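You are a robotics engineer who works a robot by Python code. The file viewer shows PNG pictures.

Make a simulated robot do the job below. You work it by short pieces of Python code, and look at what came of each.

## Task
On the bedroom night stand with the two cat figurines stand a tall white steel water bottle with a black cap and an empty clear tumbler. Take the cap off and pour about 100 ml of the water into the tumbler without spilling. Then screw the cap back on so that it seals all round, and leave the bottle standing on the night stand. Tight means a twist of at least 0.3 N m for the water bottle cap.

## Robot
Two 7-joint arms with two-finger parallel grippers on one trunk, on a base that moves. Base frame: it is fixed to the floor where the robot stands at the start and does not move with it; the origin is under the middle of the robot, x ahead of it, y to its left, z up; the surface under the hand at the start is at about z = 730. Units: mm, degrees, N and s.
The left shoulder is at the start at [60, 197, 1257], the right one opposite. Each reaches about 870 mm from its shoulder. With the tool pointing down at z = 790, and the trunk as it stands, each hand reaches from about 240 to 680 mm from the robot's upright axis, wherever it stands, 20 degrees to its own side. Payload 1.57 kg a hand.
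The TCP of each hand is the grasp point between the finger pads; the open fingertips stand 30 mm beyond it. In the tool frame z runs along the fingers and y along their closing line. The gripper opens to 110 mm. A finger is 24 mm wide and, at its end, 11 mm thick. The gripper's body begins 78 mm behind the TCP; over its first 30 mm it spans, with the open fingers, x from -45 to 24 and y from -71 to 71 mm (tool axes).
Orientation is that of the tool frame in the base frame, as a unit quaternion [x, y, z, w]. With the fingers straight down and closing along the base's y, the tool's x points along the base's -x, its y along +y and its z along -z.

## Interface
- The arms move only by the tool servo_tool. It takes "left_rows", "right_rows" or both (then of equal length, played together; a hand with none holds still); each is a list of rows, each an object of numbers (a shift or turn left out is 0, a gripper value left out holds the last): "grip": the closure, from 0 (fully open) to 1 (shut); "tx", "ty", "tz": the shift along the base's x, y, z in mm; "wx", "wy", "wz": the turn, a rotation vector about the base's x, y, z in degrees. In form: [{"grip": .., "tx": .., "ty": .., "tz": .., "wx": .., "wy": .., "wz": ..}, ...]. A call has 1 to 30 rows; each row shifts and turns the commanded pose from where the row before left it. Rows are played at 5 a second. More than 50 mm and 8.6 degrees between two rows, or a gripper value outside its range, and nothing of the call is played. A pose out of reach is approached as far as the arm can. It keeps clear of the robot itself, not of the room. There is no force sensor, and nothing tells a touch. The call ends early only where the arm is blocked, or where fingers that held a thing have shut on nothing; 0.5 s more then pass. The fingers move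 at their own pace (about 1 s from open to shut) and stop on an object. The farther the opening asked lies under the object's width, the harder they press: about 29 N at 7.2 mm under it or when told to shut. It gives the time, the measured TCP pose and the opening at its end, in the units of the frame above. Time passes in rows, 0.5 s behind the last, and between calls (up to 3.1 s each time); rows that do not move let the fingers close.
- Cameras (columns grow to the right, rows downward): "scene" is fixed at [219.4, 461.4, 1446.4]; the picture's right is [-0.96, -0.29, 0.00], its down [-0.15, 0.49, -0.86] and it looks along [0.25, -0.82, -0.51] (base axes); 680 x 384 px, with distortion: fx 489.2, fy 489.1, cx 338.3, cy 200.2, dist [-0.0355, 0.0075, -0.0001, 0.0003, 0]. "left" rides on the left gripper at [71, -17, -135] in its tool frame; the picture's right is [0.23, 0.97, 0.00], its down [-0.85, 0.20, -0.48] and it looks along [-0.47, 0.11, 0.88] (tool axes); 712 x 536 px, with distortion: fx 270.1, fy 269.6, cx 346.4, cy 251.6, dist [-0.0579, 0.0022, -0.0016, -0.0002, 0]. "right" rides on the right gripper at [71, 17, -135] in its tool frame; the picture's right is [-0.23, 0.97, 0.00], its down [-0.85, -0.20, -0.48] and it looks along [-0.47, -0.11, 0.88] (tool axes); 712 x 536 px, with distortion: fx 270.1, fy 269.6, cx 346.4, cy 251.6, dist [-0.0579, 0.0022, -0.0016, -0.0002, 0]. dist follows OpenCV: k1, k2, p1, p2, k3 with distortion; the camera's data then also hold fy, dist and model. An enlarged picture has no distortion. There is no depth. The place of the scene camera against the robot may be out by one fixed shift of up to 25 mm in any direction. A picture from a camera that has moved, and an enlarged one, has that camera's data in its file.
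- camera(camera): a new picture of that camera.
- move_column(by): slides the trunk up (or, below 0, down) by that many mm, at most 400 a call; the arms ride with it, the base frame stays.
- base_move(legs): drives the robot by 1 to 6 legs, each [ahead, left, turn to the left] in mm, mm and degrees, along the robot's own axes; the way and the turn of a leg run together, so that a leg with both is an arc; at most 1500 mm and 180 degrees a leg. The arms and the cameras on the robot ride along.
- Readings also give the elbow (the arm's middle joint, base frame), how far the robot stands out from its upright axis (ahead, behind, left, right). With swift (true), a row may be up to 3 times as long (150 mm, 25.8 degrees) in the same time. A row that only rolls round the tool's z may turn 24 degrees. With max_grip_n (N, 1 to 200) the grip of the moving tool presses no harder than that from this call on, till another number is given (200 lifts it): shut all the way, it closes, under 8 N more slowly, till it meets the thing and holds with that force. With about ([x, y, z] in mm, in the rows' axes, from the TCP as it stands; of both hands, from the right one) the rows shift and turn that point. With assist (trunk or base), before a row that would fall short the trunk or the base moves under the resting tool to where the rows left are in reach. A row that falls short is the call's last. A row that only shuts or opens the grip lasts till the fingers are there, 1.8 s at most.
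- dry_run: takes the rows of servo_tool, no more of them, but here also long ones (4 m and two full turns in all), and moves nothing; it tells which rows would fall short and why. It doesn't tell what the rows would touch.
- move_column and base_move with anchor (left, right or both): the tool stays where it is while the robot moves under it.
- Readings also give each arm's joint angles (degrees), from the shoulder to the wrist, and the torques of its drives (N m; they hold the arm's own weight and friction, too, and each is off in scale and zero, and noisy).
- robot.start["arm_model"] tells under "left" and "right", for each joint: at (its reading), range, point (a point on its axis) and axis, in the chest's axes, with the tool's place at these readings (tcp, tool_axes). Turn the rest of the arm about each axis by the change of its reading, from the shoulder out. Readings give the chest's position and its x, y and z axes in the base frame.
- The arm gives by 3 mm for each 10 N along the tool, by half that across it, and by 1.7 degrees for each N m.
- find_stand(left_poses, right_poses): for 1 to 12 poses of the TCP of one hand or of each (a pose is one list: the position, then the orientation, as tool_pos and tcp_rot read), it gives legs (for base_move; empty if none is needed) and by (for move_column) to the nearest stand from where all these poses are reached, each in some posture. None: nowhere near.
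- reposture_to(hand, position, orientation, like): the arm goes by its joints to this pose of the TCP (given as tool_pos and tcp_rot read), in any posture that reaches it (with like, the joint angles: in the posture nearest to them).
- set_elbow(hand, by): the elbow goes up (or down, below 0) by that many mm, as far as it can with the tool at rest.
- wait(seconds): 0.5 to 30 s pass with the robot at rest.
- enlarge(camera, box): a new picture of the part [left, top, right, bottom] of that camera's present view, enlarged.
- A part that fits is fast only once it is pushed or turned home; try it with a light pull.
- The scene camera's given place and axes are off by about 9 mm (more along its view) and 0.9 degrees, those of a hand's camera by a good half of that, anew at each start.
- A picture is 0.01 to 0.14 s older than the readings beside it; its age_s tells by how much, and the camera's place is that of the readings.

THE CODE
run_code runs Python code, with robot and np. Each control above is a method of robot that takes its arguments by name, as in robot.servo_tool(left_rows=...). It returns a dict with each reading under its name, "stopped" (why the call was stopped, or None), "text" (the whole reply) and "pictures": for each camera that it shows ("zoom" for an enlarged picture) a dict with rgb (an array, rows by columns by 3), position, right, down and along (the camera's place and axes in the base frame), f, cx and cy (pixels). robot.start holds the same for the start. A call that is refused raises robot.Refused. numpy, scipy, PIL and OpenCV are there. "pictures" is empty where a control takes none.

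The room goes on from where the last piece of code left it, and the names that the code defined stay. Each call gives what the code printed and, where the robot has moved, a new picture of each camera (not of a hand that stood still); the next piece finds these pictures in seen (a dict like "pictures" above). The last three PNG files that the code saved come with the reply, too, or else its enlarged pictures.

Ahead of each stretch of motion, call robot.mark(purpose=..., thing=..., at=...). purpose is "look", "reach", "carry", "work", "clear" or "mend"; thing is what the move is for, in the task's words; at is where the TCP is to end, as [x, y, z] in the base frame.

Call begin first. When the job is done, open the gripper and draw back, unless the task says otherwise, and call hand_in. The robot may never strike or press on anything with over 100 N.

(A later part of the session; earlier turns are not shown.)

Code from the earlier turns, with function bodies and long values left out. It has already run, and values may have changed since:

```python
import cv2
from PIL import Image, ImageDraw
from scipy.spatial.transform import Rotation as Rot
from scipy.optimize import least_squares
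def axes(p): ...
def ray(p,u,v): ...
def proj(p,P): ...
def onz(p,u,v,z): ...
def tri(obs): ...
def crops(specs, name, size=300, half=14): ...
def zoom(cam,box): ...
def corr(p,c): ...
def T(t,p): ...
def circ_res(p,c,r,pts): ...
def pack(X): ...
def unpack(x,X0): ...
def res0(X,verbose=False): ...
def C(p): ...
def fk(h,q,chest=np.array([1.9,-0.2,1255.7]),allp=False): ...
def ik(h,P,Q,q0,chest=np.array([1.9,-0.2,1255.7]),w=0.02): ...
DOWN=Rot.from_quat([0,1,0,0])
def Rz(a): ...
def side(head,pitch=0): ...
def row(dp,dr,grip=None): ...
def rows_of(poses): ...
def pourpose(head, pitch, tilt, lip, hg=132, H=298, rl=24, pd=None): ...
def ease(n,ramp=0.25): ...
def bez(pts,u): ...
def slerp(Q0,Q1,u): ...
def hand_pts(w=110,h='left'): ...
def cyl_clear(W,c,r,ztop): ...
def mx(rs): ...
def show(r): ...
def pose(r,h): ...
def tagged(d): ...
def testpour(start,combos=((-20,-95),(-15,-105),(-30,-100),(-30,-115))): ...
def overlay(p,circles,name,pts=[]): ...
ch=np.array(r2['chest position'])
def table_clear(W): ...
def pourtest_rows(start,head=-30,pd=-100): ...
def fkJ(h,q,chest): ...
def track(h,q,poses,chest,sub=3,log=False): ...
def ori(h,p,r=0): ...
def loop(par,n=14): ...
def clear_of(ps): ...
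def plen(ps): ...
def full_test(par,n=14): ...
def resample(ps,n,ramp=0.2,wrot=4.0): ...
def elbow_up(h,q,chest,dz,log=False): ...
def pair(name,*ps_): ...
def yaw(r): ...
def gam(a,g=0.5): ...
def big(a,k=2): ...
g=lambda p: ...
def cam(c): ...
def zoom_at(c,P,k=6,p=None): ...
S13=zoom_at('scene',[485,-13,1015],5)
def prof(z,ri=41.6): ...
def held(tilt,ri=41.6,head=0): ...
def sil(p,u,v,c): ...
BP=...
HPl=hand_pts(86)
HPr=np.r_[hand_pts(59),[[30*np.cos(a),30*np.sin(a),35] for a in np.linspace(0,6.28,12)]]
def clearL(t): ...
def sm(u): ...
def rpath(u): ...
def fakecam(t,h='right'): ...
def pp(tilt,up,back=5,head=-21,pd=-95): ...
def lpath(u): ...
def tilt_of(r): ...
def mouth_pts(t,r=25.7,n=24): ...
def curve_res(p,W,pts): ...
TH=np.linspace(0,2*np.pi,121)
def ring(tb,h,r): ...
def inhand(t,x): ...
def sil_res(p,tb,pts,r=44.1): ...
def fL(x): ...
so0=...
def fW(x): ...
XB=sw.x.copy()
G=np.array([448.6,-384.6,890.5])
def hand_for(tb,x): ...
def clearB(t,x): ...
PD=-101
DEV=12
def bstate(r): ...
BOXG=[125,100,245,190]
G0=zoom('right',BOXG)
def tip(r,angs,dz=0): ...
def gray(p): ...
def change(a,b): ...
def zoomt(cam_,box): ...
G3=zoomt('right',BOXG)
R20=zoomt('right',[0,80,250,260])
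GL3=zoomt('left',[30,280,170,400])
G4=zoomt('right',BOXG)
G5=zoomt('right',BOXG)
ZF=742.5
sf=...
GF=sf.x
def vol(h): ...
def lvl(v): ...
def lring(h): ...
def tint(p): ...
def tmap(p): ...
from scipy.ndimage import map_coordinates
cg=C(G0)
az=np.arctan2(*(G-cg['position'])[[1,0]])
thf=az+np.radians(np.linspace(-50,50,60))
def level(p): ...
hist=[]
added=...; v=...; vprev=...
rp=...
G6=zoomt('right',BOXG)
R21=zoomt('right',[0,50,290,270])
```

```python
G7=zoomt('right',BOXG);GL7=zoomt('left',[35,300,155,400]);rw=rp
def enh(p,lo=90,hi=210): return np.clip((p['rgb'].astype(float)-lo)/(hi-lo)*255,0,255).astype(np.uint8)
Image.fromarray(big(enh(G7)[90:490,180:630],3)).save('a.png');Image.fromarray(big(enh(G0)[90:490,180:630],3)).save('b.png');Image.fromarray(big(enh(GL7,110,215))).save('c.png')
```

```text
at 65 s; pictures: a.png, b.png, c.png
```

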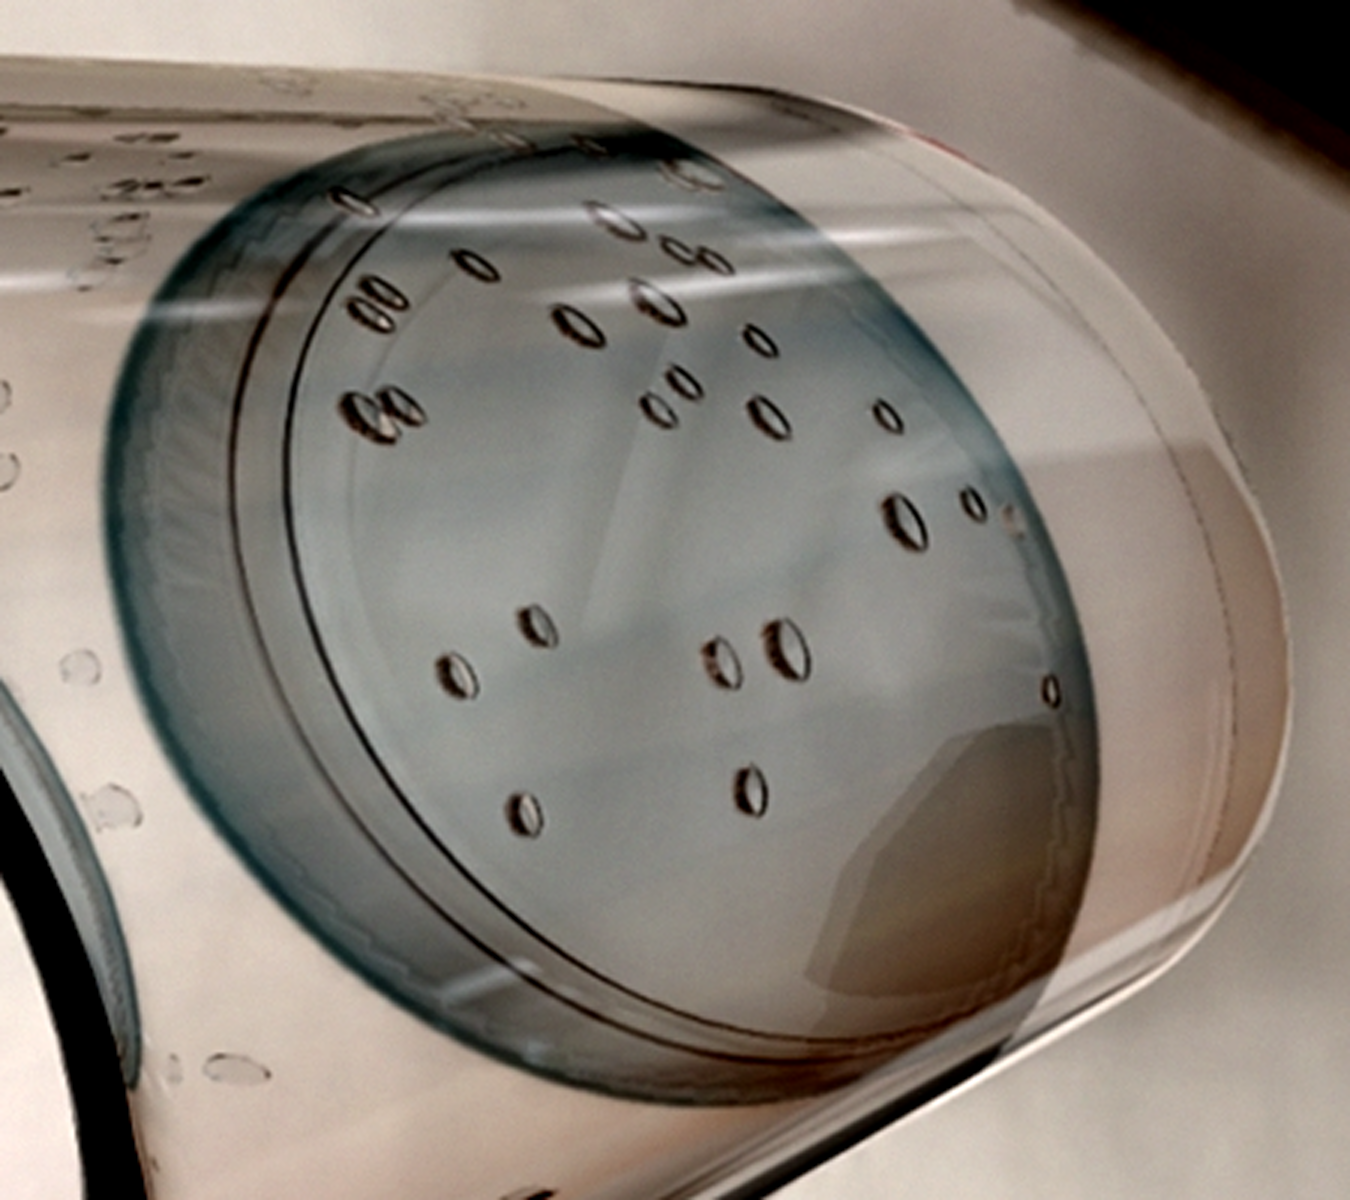

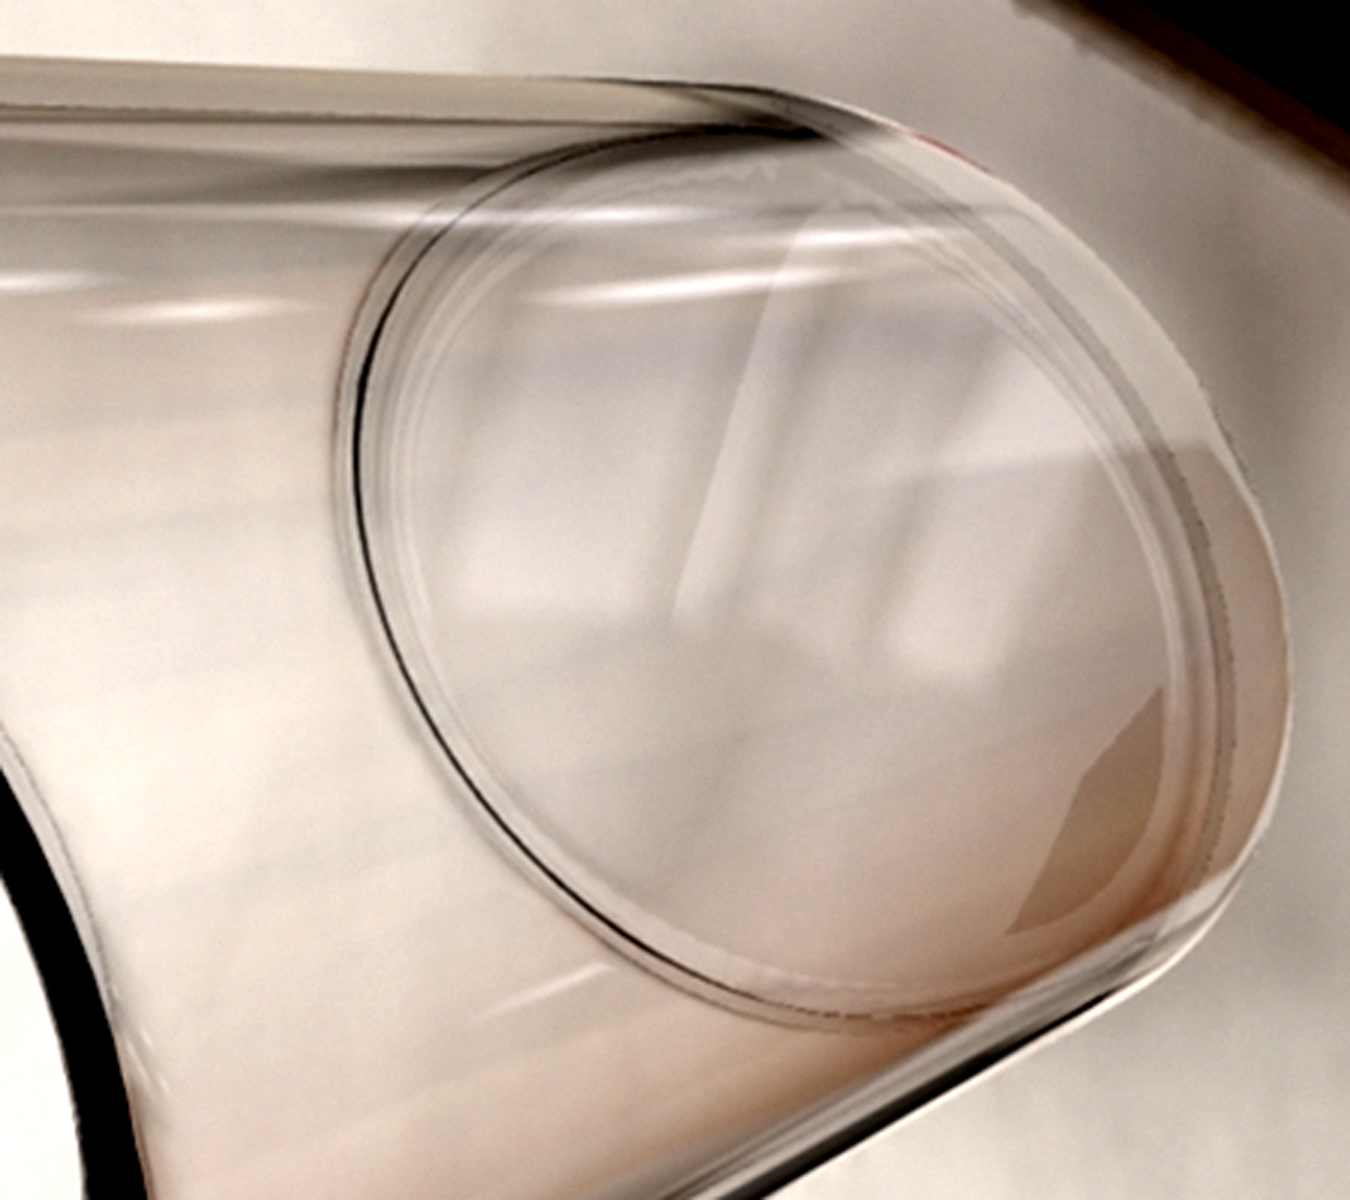

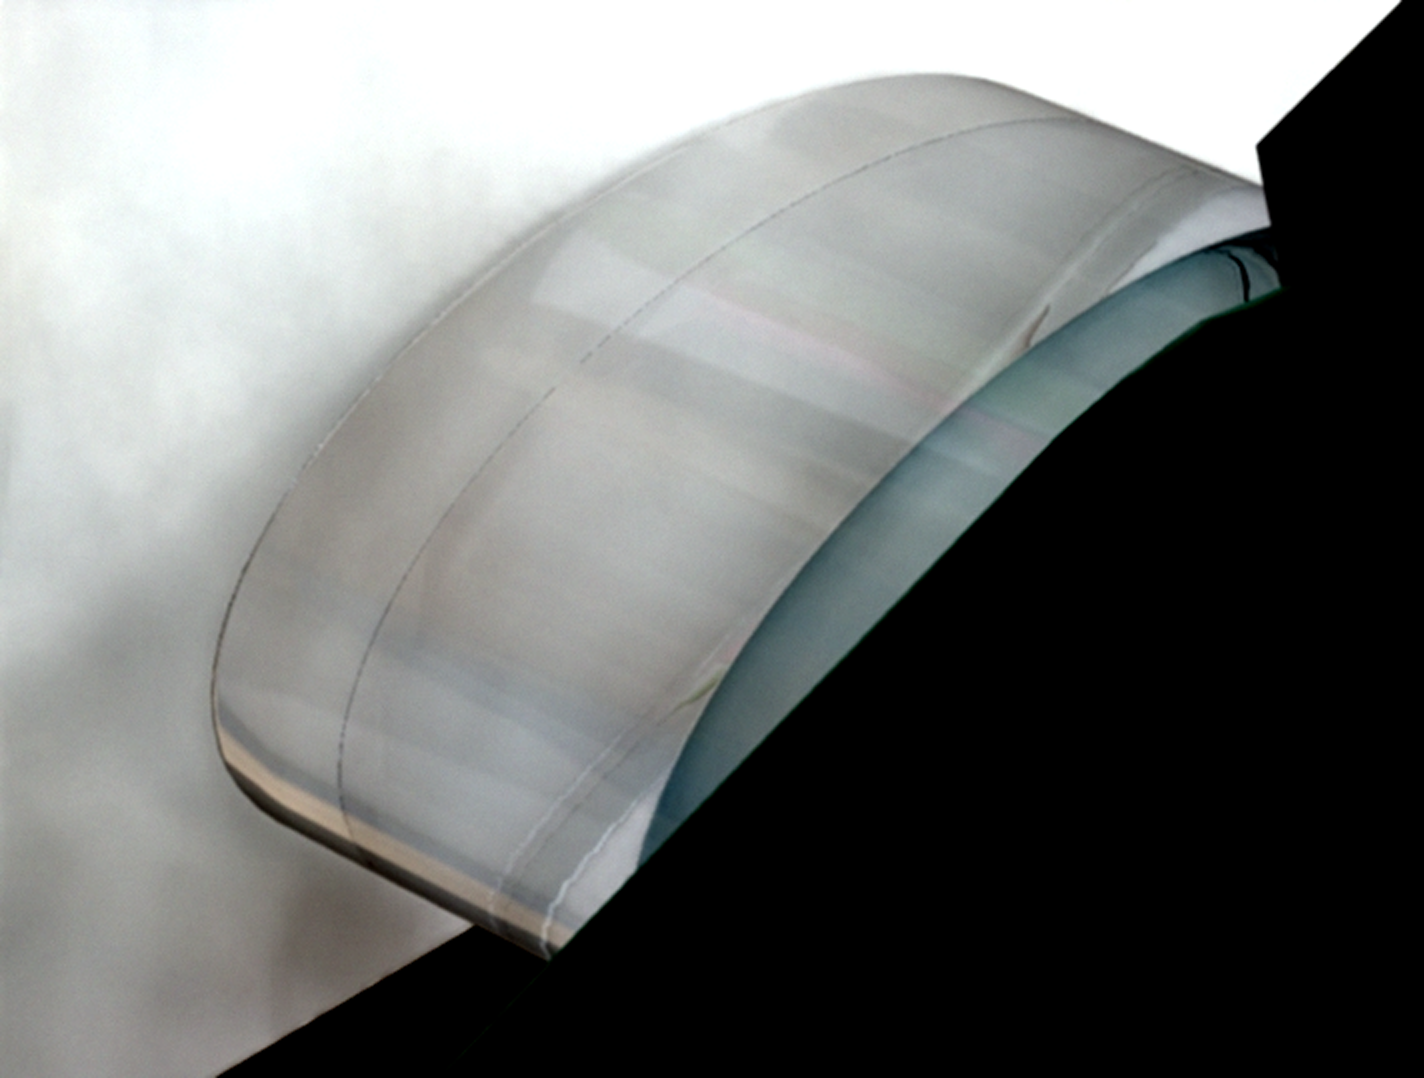

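```python
cv=lambda L_:[(180+u/3,90+v/3) for u,v in L_]
fl_far=cv([(332,460),(362,295),(384,665),(520,880),(700,1000)]);fl_near=cv([(1234,730),(1205,535),(1120,370),(980,220),(1215,860)])
w_far=cv([(102,510),(155,295),(145,720),(300,920),(520,1070),(300,175)]);w_near=cv([(1101,770),(1060,570),(950,370),(780,190),(1070,920)])
f1=least_squares(lambda x:circ_res(cg,[x[0],x[1],ZF],x[2],fl_far+fl_near),[449,-385,33]);print('floor',f1.x,f1.fun)
for nm,pts in(('far',w_far),('near',w_near),('all',w_far+w_near)):
    f2=least_squares(lambda x:circ_res(cg,[f1.x[0],f1.x[1],ZF+x[0]],f1.x[2]+0.03*x[0],pts),[28]);print(nm,f2.x,vol(f2.x),f2.fun)
cl=C(GL7)
lf=np.array([(341,750),(374,632),(470,480),(640,308),(820,187),(1040,119)])/2;lw=np.array([(642,850),(735,655),(850,512),(1000,372),(1150,272)])/2
f3=least_squares(lambda x:circ_res(cl,[x[0],x[1],ZF],32.85,lf),[449,-385]);print(f3.x,f3.fun)
f4=least_squares(lambda x:circ_res(cl,[f3.x[0],f3.x[1],ZF+x[0]],32.85+0.03*x[0],lw),[28]);print('left',f4.x,vol(f4.x),f4.fun)
```

```text
floor [ 448.29 -385.44   33.18] [ 0.01  1.84 -2.79  0.68 -0.42 -1.07 -1.75 -1.37  0.87  3.12]
far [25.66] [89.04] [ 2.1  -1.79  5.42 -0.1  -2.25 -8.85]
near [26.97] [93.72] [-0.02 -2.24 -1.34  5.37 -0.13]
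all [26.02] [90.32] [ 0.96 -2.76  4.34 -1.05 -2.97 -9.39 -1.74 -4.1  -3.05  4.13 -1.38]
[ 449.47 -385.79] [ 4.9  -0.82 -3.29 -3.05 -0.77  6.43]
left [27.33] [94.98] [ 2.21 -0.51 -1.76 -1.13  1.43]
at 65 s; pictures: none, as the robot has not moved
```

```python
rp=tip(rp,list(np.diff(ease(11,0.5))*4.85),-4);bstate(rp);print(rp['time'])
G8=zoomt('right',BOXG);print(level(G8));G9=zoomt('right',BOXG);print(level(G9))
rp=tip(rp,[-1.0,-1.5,-1.5,-1.0],4);bstate(rp);print(rp['time']);rp=robot.wait(seconds=1.0);show(rp)
G10=zoomt('right',BOXG);print('final',level(G10));GL10=zoomt('left',[35,300,155,400])
Image.fromarray(big(enh(G10)[90:490,180:630],3)).save('a.png');pair('b.png',G8,G9);Image.fromarray(big(enh(GL10,110,215))).save('c.png')
```

```text
tilt 88.15 dir -101.1 lip [ 448.75 -379.35  914.67]
66.9
113.48285312647471
115.28084641019434
tilt 82.89 dir -101.1 lip [ 449.27 -379.78  917.36]
69.5
t 70.8 stopped None chest [2.7, -3.4, 1255.7]
left [486.9, -211.0, 918.4] [0.549, 0.555, 0.399, 0.481] w 84.5 
   q [-22.1, 107.0, 58.4, 82.2, 5.5, -98.5, -138.2] 
   tau [-0.18, -19.71, 5.6, -1.5, -2.61, -1.79, 0.0] elbow [318.7, 61.1, 1148.4]
right [261.7, -386.3, 957.2] [0.842, -0.539, 0.0, 0.004] w 58.7 
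   q [85.1, 42.1, 44.7, 140.4, -78.1, 29.2, -87.4] 
   tau [-0.33, -9.58, 3.12, -1.3, -0.01, 0.04, 0.01] elbow [103.7, -420.0, 1469.9]
final 120.6843971233722
at 71 s; pictures: scene, a.png, b.png, c.png
```

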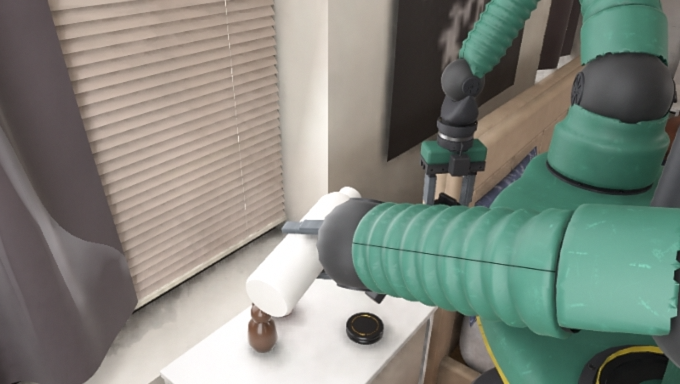

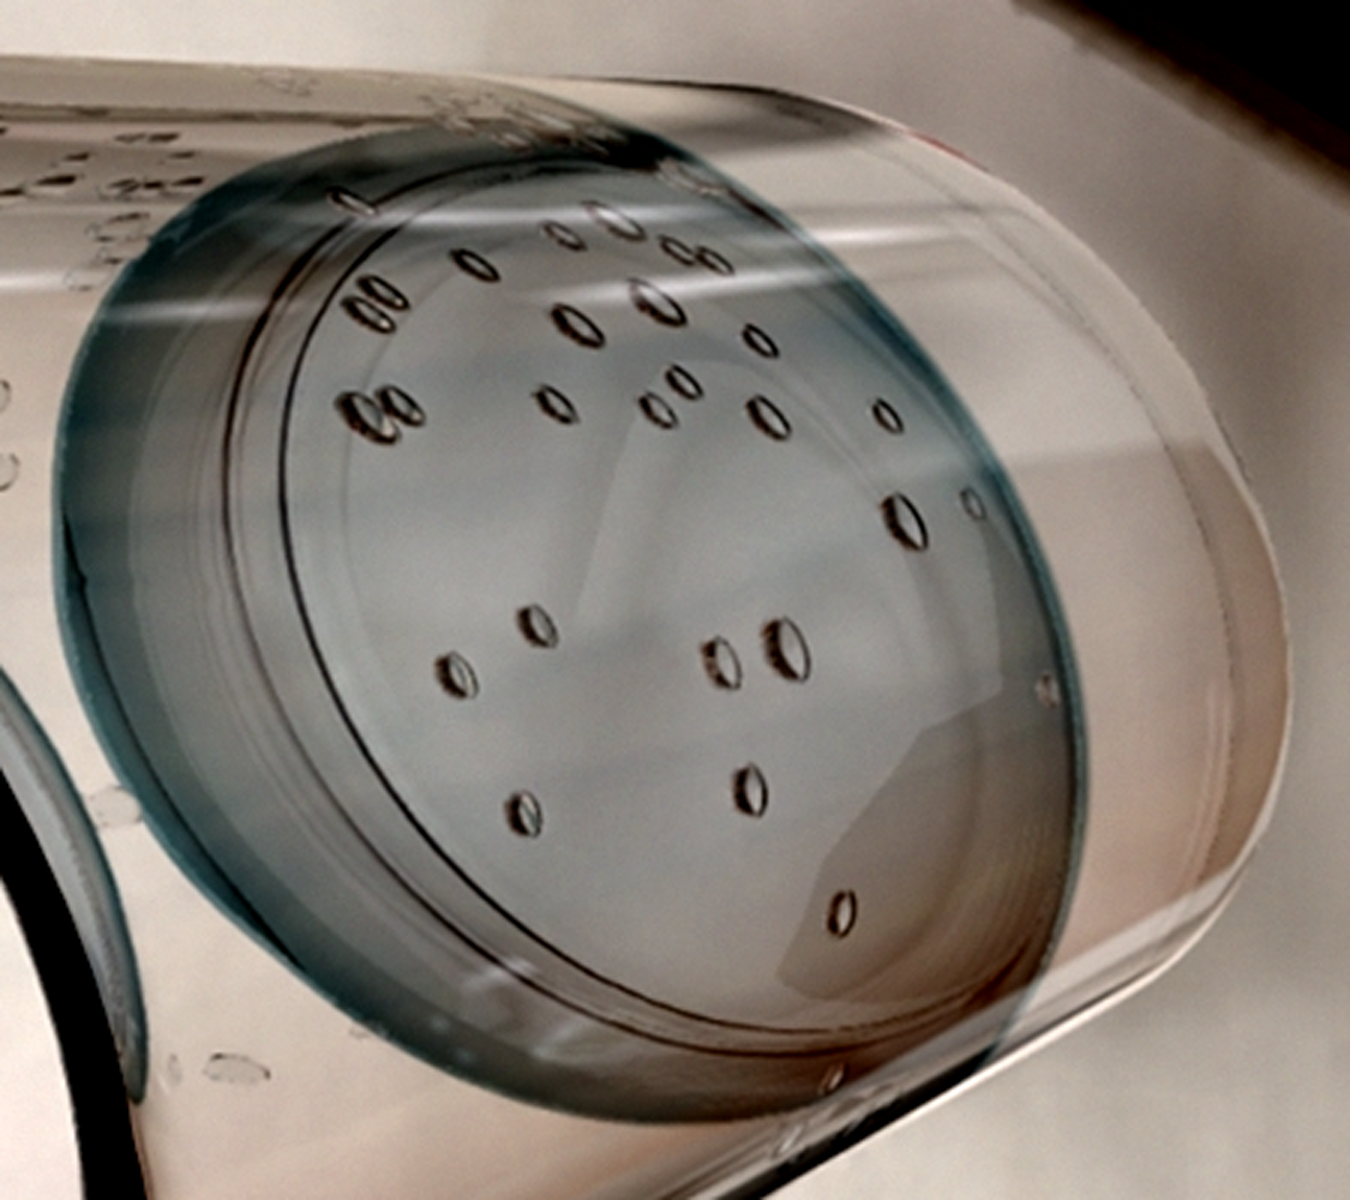

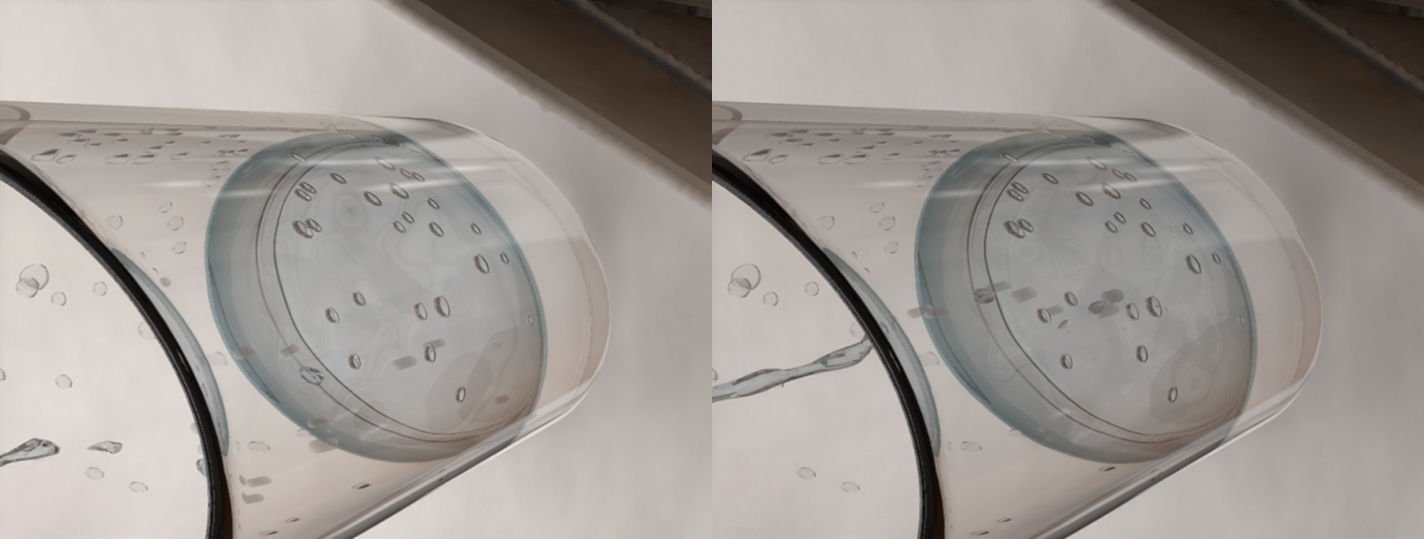

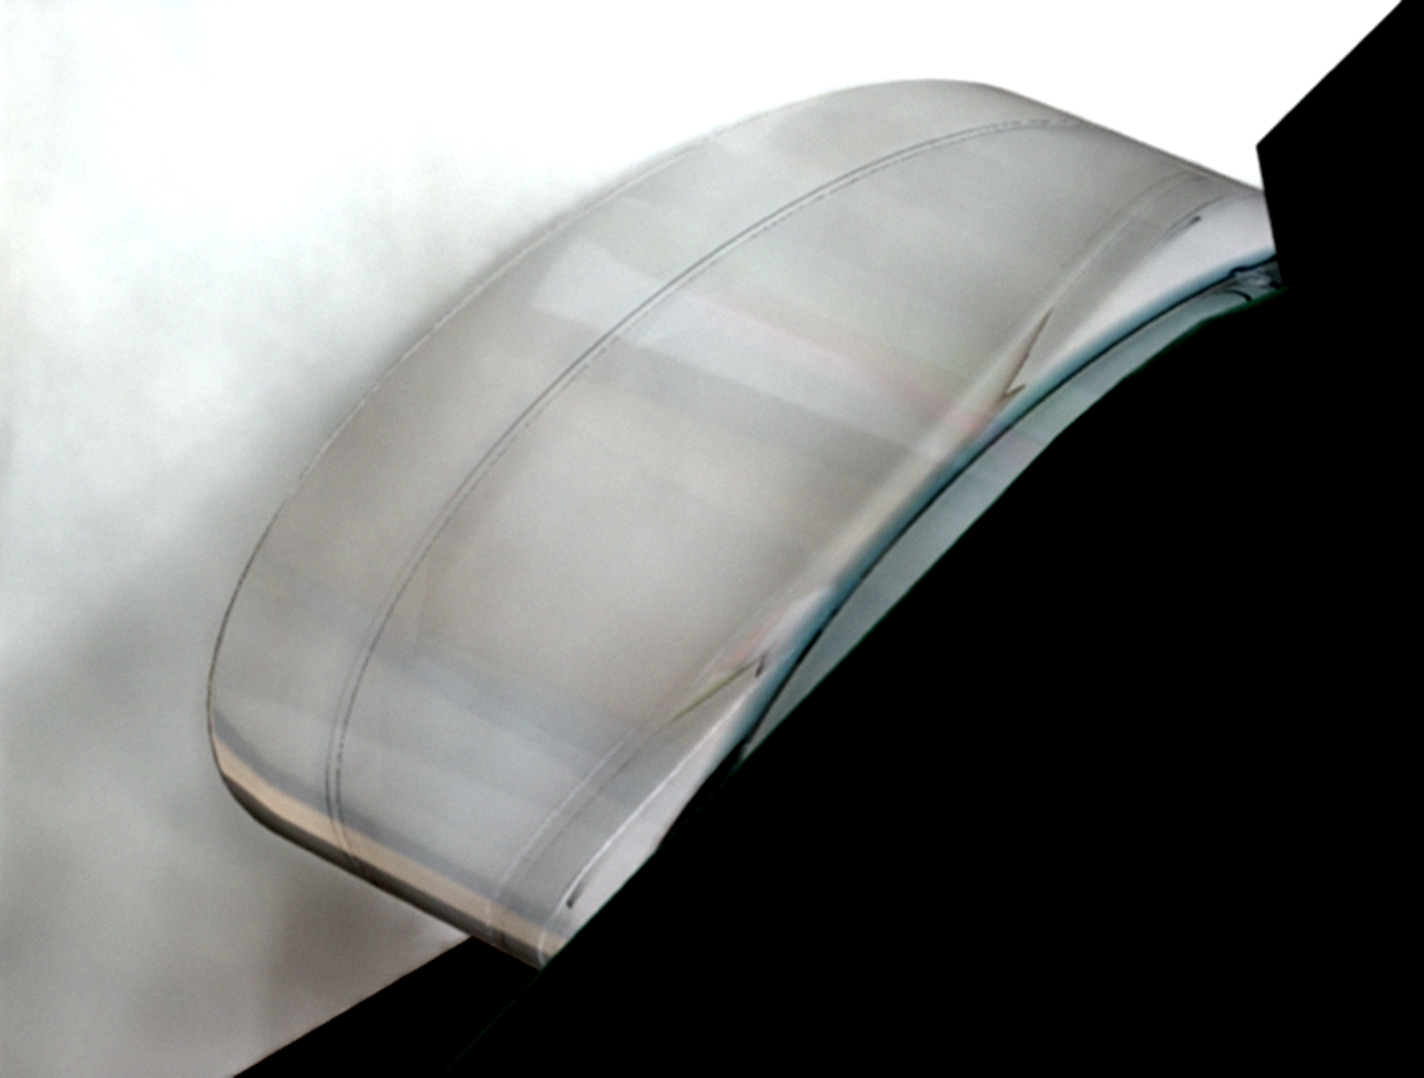

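```python
w2=cv([(53,540),(105,295),(100,740),(260,940),(500,1090),(260,165),(1090,780),(1045,570),(925,360),(750,185),(1060,920)])
f2=least_squares(lambda x:circ_res(cg,[f1.x[0],f1.x[1],ZF+x[0]],x[1],w2),[28,34]);print('right',f2.x,vol(f2.x[0]))
cl=C(GL10);lf=np.array([(340,760),(374,640),(470,485),(640,315),(820,195),(1040,127)])/2;lw=np.array([(750,720),(850,570),(960,455),(1080,357),(1200,285)])/2
f3=least_squares(lambda x:circ_res(cl,[x[0],x[1],ZF],32.85,lf),[449,-385]);f4=least_squares(lambda x:circ_res(cl,[f3.x[0],f3.x[1],ZF+x[0]],32.85+0.03*x[0],lw),[28]);print('left',f4.x,vol(f4.x))
CL=pose(rp,'left');CR=pose(rp,'right');tb0=inhand(CL,XB)
Pend=np.array([485,-13,858.7+14])
Qb0=pp(82.9,0,head=PD+90-DEV,pd=PD)[1];dQ=Qb0.inv()*tb0[1];print(np.degrees(dQ.as_rotvec()))
def bpath(u):
    hd=-23-29*sm(u/0.9);dev=12*(1-sm(u/0.5))
    Q=pp(82.9*np.clip(1-u/0.85,0,1)**1.1,0,head=hd,pd=hd-90+dev)[1]*slerp(dQ,Rot.identity(),u)
    return hand_for((bez([tb0[0],[455,-150,975],[470,-13,975],Pend],u),Q),XB*[1-u,1-u,1-0.6*u,1-0.04*u,1])
pl=resample([bpath(u) for u in np.linspace(0,1,61)],24,0.3);pl=pl+[pl[-1]]*5
Pend_r=np.array([439,-66,1096.]);YR=yaw(rp)
def rpath(u): return (bez([CR[0],[280,-365,1085],[385,-140,1100],Pend_r],u),Rz((200-YR)*u)*slerp(CR[1],Rz(YR)*DOWN,u))
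pr=resample([rpath(u) for u in np.linspace(0,1,41)],20,0.25);pr=[pr[0]]*9+pr
qs=track('left',rp['left_joint angles'],pl,ch);qr=track('right',rp['right_joint angles'],pr,ch)
for a,b,q in list(zip(pl[1:],pr[1:],qs))[::2]:
    pts=fk('left',q,ch,True)[2];fa=np.array([pts[3]+(pts[5]-pts[3])*k for k in np.linspace(0,1,8)])
    Wl=np.r_[T(inhand(a,XB),BP),T(a,HPl)];Wr=T(b,HPr)
    print(a[0].round(),clearB(a,XB).round(),'hands',round(np.linalg.norm(Wl[:,None]-Wr[None],axis=2).min()),'forearm',round(np.linalg.norm(fa[:,None]-Wr[None],axis=2).min()-55),q.round())
print(qr[-1].round())
rl,rr=rows_of(pl),rows_of(pr);print(mx(rl),mx(rr),np.linalg.norm(pl[0][0]-CL[0]))
print(robot.dry_run(left_rows=rl,right_rows=rr)['text'])
```

```text
right [30.44 34.3 ] 106.09707385723054
left [30.32] [105.67]
[-0.08 -0.2   0.14]
[ 487. -210.  919.] [124.  31.  32.  69. 109.  12.] hands 82 forearm 97 [ -23.  107.   59.   81.    6.  -98. -138.]
[ 484. -205.  924.] [129.  35.  34.  69. 113.  24.] hands 91 forearm 104 [ -20.  107.   59.   85.    4.  -98. -135.]
[ 480. -193.  933.] [127.  46.  36.  69. 121.  48.] hands 89 forearm 123 [ -16.  106.   58.   92.    0.  -99. -130.]
[ 475. -173.  943.] [120.  63.  38.  65. 132.  87.] hands 86 forearm 161 [  -9.  105.   55.  101.   -7.  -98. -122.]
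[ 471. -149.  952.] [112.  82.  38.  60. 146. 133.] hands 85 forearm 211 [  -0.  103.   50.  109.  -17.  -94. -111.]
[ 470. -122.  956.] [103. 102.  40.  55. 163. 167.] hands 112 forearm 258 [  8. 101.  44. 115. -27. -89. -99.]
[470. -94. 956.] [ 94. 124.  45.  53. 178. 191.] hands 142 forearm 295 [ 17.  98.  40. 118. -37. -80. -86.]
[471. -67. 949.] [ 83. 145.  56.  55. 173. 217.] hands 161 forearm 315 [ 24.  95.  36. 119. -46. -71. -70.]
[475. -43. 935.] [ 70. 159.  67.  61. 167. 242.] hands 177 forearm 326 [ 30.  94.  33. 116. -58. -63. -52.]
[479. -26. 916.] [ 55. 168.  77.  69. 160. 258.] hands 170 forearm 319 [ 32.  95.  31. 111. -67. -58. -35.]
[484. -16. 889.] [ 29. 173.  83.  75. 165. 266.] hands 136 forearm 294 [ 32.  99.  29. 105. -72. -58. -30.]
[486. -15. 874.] [ 14. 172.  83.  75. 167. 268.] hands 96 forearm 263 [ 31. 101.  28. 101. -73. -58. -28.]
[486. -15. 872.] [ 12. 171.  83.  75. 167. 268.] hands 55 forearm 233 [ 31. 101.  28. 101. -74. -59. -28.]
[486. -15. 872.] [ 12. 171.  83.  75. 167. 268.] hands 32 forearm 217 [ 31. 101.  28. 101. -74. -59. -28.]
[486. -15. 872.] [ 12. 171.  83.  75. 167. 268.] hands 25 forearm 213 [ 31. 101.  28. 101. -74. -59. -28.]
[  35.   49.   75.  111.  -54.   65. -138.]
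(np.float64(15.078176328573658), np.float64(6.087077345677033)) (np.float64(29.284363701733398), np.float64(5.833217530824242)) 0.0
every row is in reach
at 71 s; pictures: scene
```

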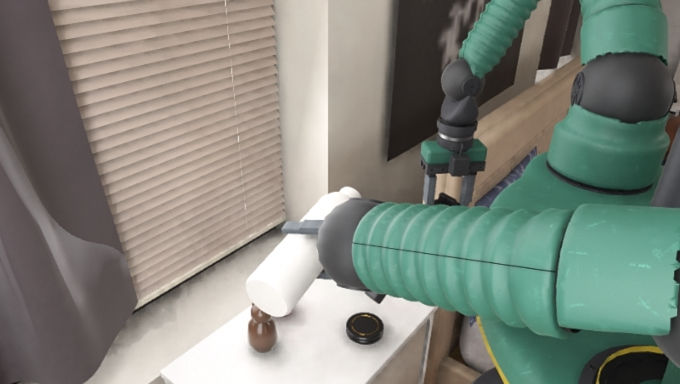

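```python
robot.mark(purpose='carry',thing='water bottle',at=[486.,-15.,858.])
r20=robot.servo_tool(left_rows=rl,right_rows=rr);show(r20)
tl=pose(r20,'left');XB2=XB*[0,0,0.4,0.96,1];tb=inhand(tl,XB2)
S20=zoom('scene',[170,225,350,384]);R20=zoom_at('right',[485,-13,960],3.2);L20=zoom('left',[230,0,580,320])
overlay(S20,[],'a.png',np.r_[ring(tb,302,25.7)[::6],ring(tb,251,44.2)[::6],ring(tb,130,44.2)[::6]])
overlay(R20,[],'b.png',np.r_[ring(tb,302,25.7)[::6],ring(tb,251,44.2)[::6],ring(tb,0,44.2)[::6]])
overlay(L20,[],'c.png',np.r_[ring(tb,60,44.2)[::4],ring(tb,130,44.2)[::4]])
Image.open('a.png').resize((1360,770),Image.BICUBIC).save('a.png')
```

```text
t 78.1 stopped None chest [2.6, 0.2, 1254.4]
left [488.4, -13.9, 873.0] [0.33, 0.676, -0.288, 0.593] w 84.5 
   q [31.2, 99.8, 27.8, 102.0, -72.9, -59.1, -28.4] 
   tau [0.11, -15.12, 6.11, 1.33, -1.38, -2.66, 0.17] elbow [326.3, 338.6, 1173.6]
right [439.9, -66.2, 1097.5] [0.985, 0.174, -0.001, -0.002] w 58.7 
   q [35.5, 48.2, 74.8, 111.5, -52.6, 64.6, -138.7] 
   tau [-0.14, -10.84, 6.0, -3.52, 0.0, -0.01, -0.03] elbow [273.9, -307.1, 1456.1]
at 78 s; pictures: scene, right, left, b.png, c.png, a.png
```

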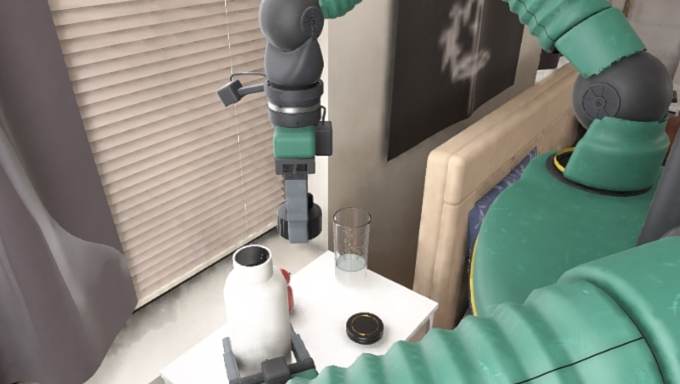

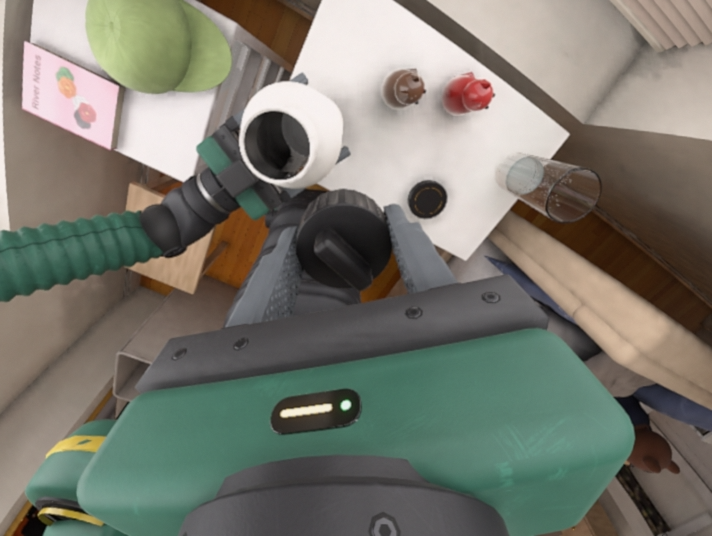

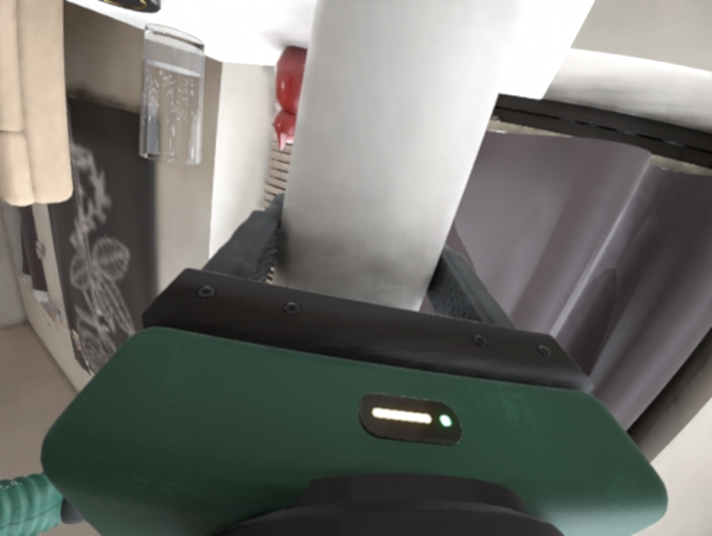

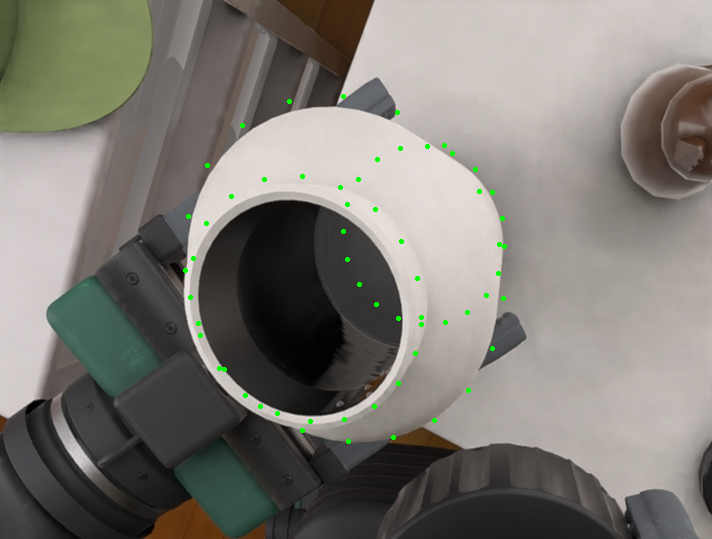

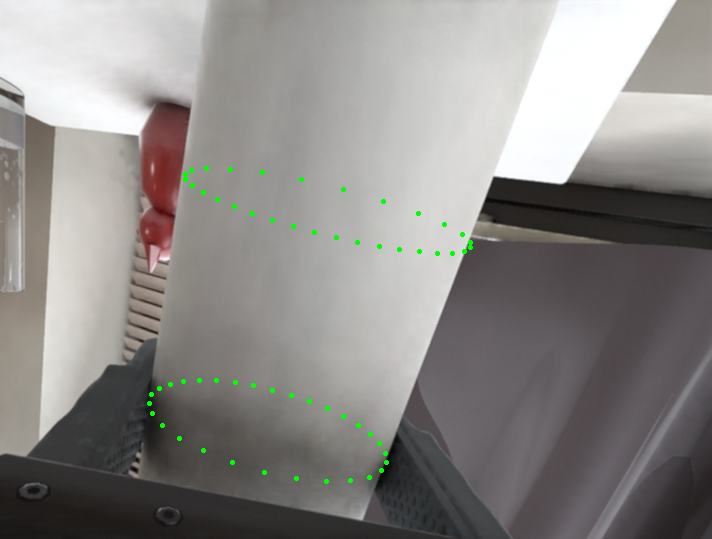

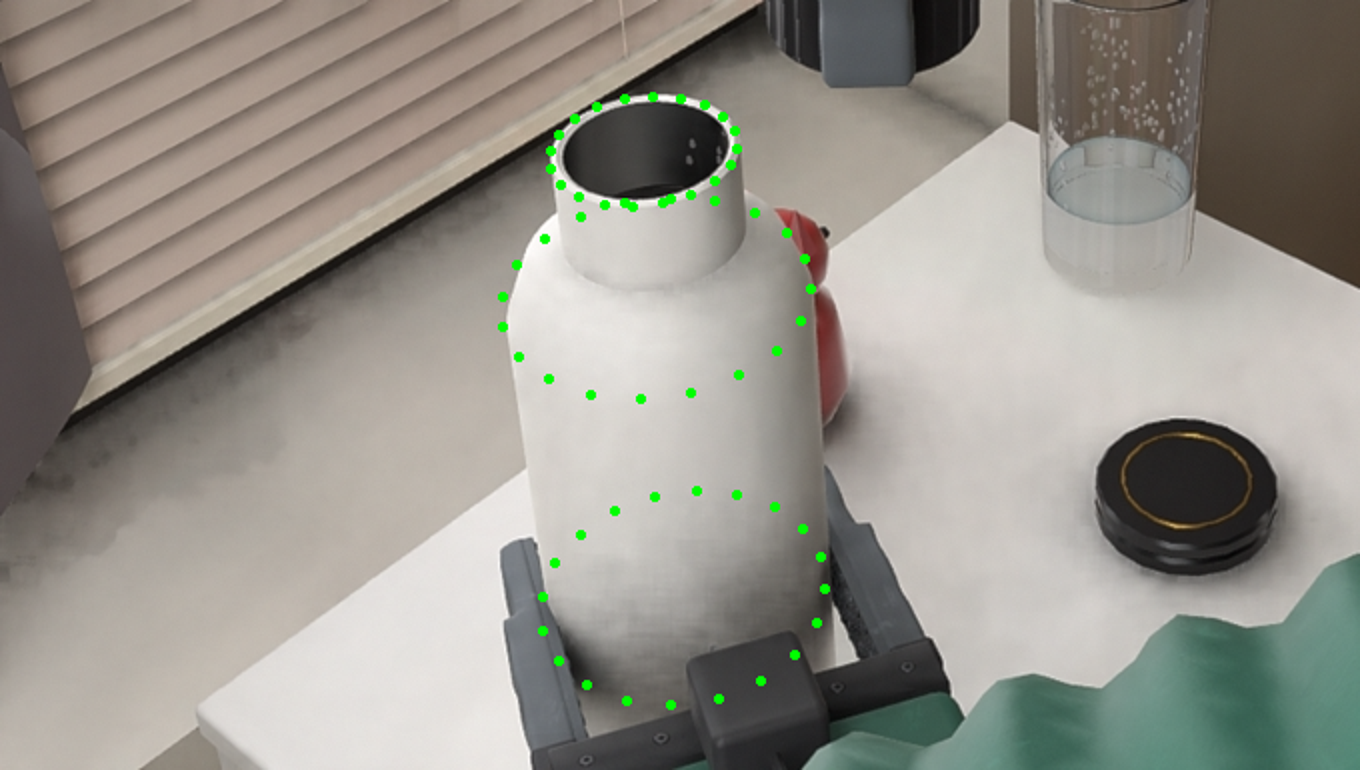

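```python
so=least_squares(lambda x:sil_res(C(L20),inhand(tl,np.r_[0,x]),[(205,5),(186,160),(170,265),(140,470),(555,3),(497,172),(458,275),(418,378),(365,515)]),[0,0,0,0]);print(so.x,so.fun)
print('axis',tb[1].apply([-1,0,0])*57.3,inhand(tl,np.r_[0,so.x-so0.x])[1].apply([-1,0,0])*57.3)
dzs=np.diff(ease(6,0.5))
r21=robot.servo_tool(left_rows=[row(np.array([-1.0,0,-15.5])*a,[0,0,0]) for a in (0.15,0.25,0.25,0.17,0.11,0.07)]);show(r21)
S21=zoom_at('scene',[485,-13,1015],5);R21=zoom_at('right',[485,-10,1031]);L21=zoom_at('left',[450,-386,790],4)
Image.fromarray(np.hstack([S13['rgb'],S21['rgb']])).save('a.png');Image.fromarray(R21['rgb']).save('b.png');Image.fromarray(big(L21['rgb'])).save('c.png')
```

```text
[ 0.12 -1.69 -7.48 -0.71] [ 0.37 -0.42 -0.13  0.16 -0.69  0.5   0.45  0.11 -0.39]
axis [ 0.   -0.36 57.3 ] [ 0.9  -0.08 57.29]
t 79.6 stopped None chest [2.5, 0.3, 1254.4]
left [484.1, -14.2, 858.4] [0.33, 0.676, -0.287, 0.593] w 84.5 
   q [30.4, 102.1, 27.1, 99.2, -73.8, -59.8, -27.8] 
   tau [-0.23, -13.8, 4.96, 0.95, -1.2, -2.4, 0.14] elbow [327.2, 330.9, 1161.6]
right [439.8, -66.1, 1097.6] [0.985, 0.174, -0.001, -0.002] w 58.7 
   q [35.4, 48.2, 74.8, 111.5, -52.6, 64.6, -138.6] 
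   tau [-0.59, -10.35, 5.7, -3.74, -0.02, 0.0, -0.01] elbow [273.9, -307.1, 1456.1]
at 80 s; pictures: scene, left, a.png, b.png, c.png
```

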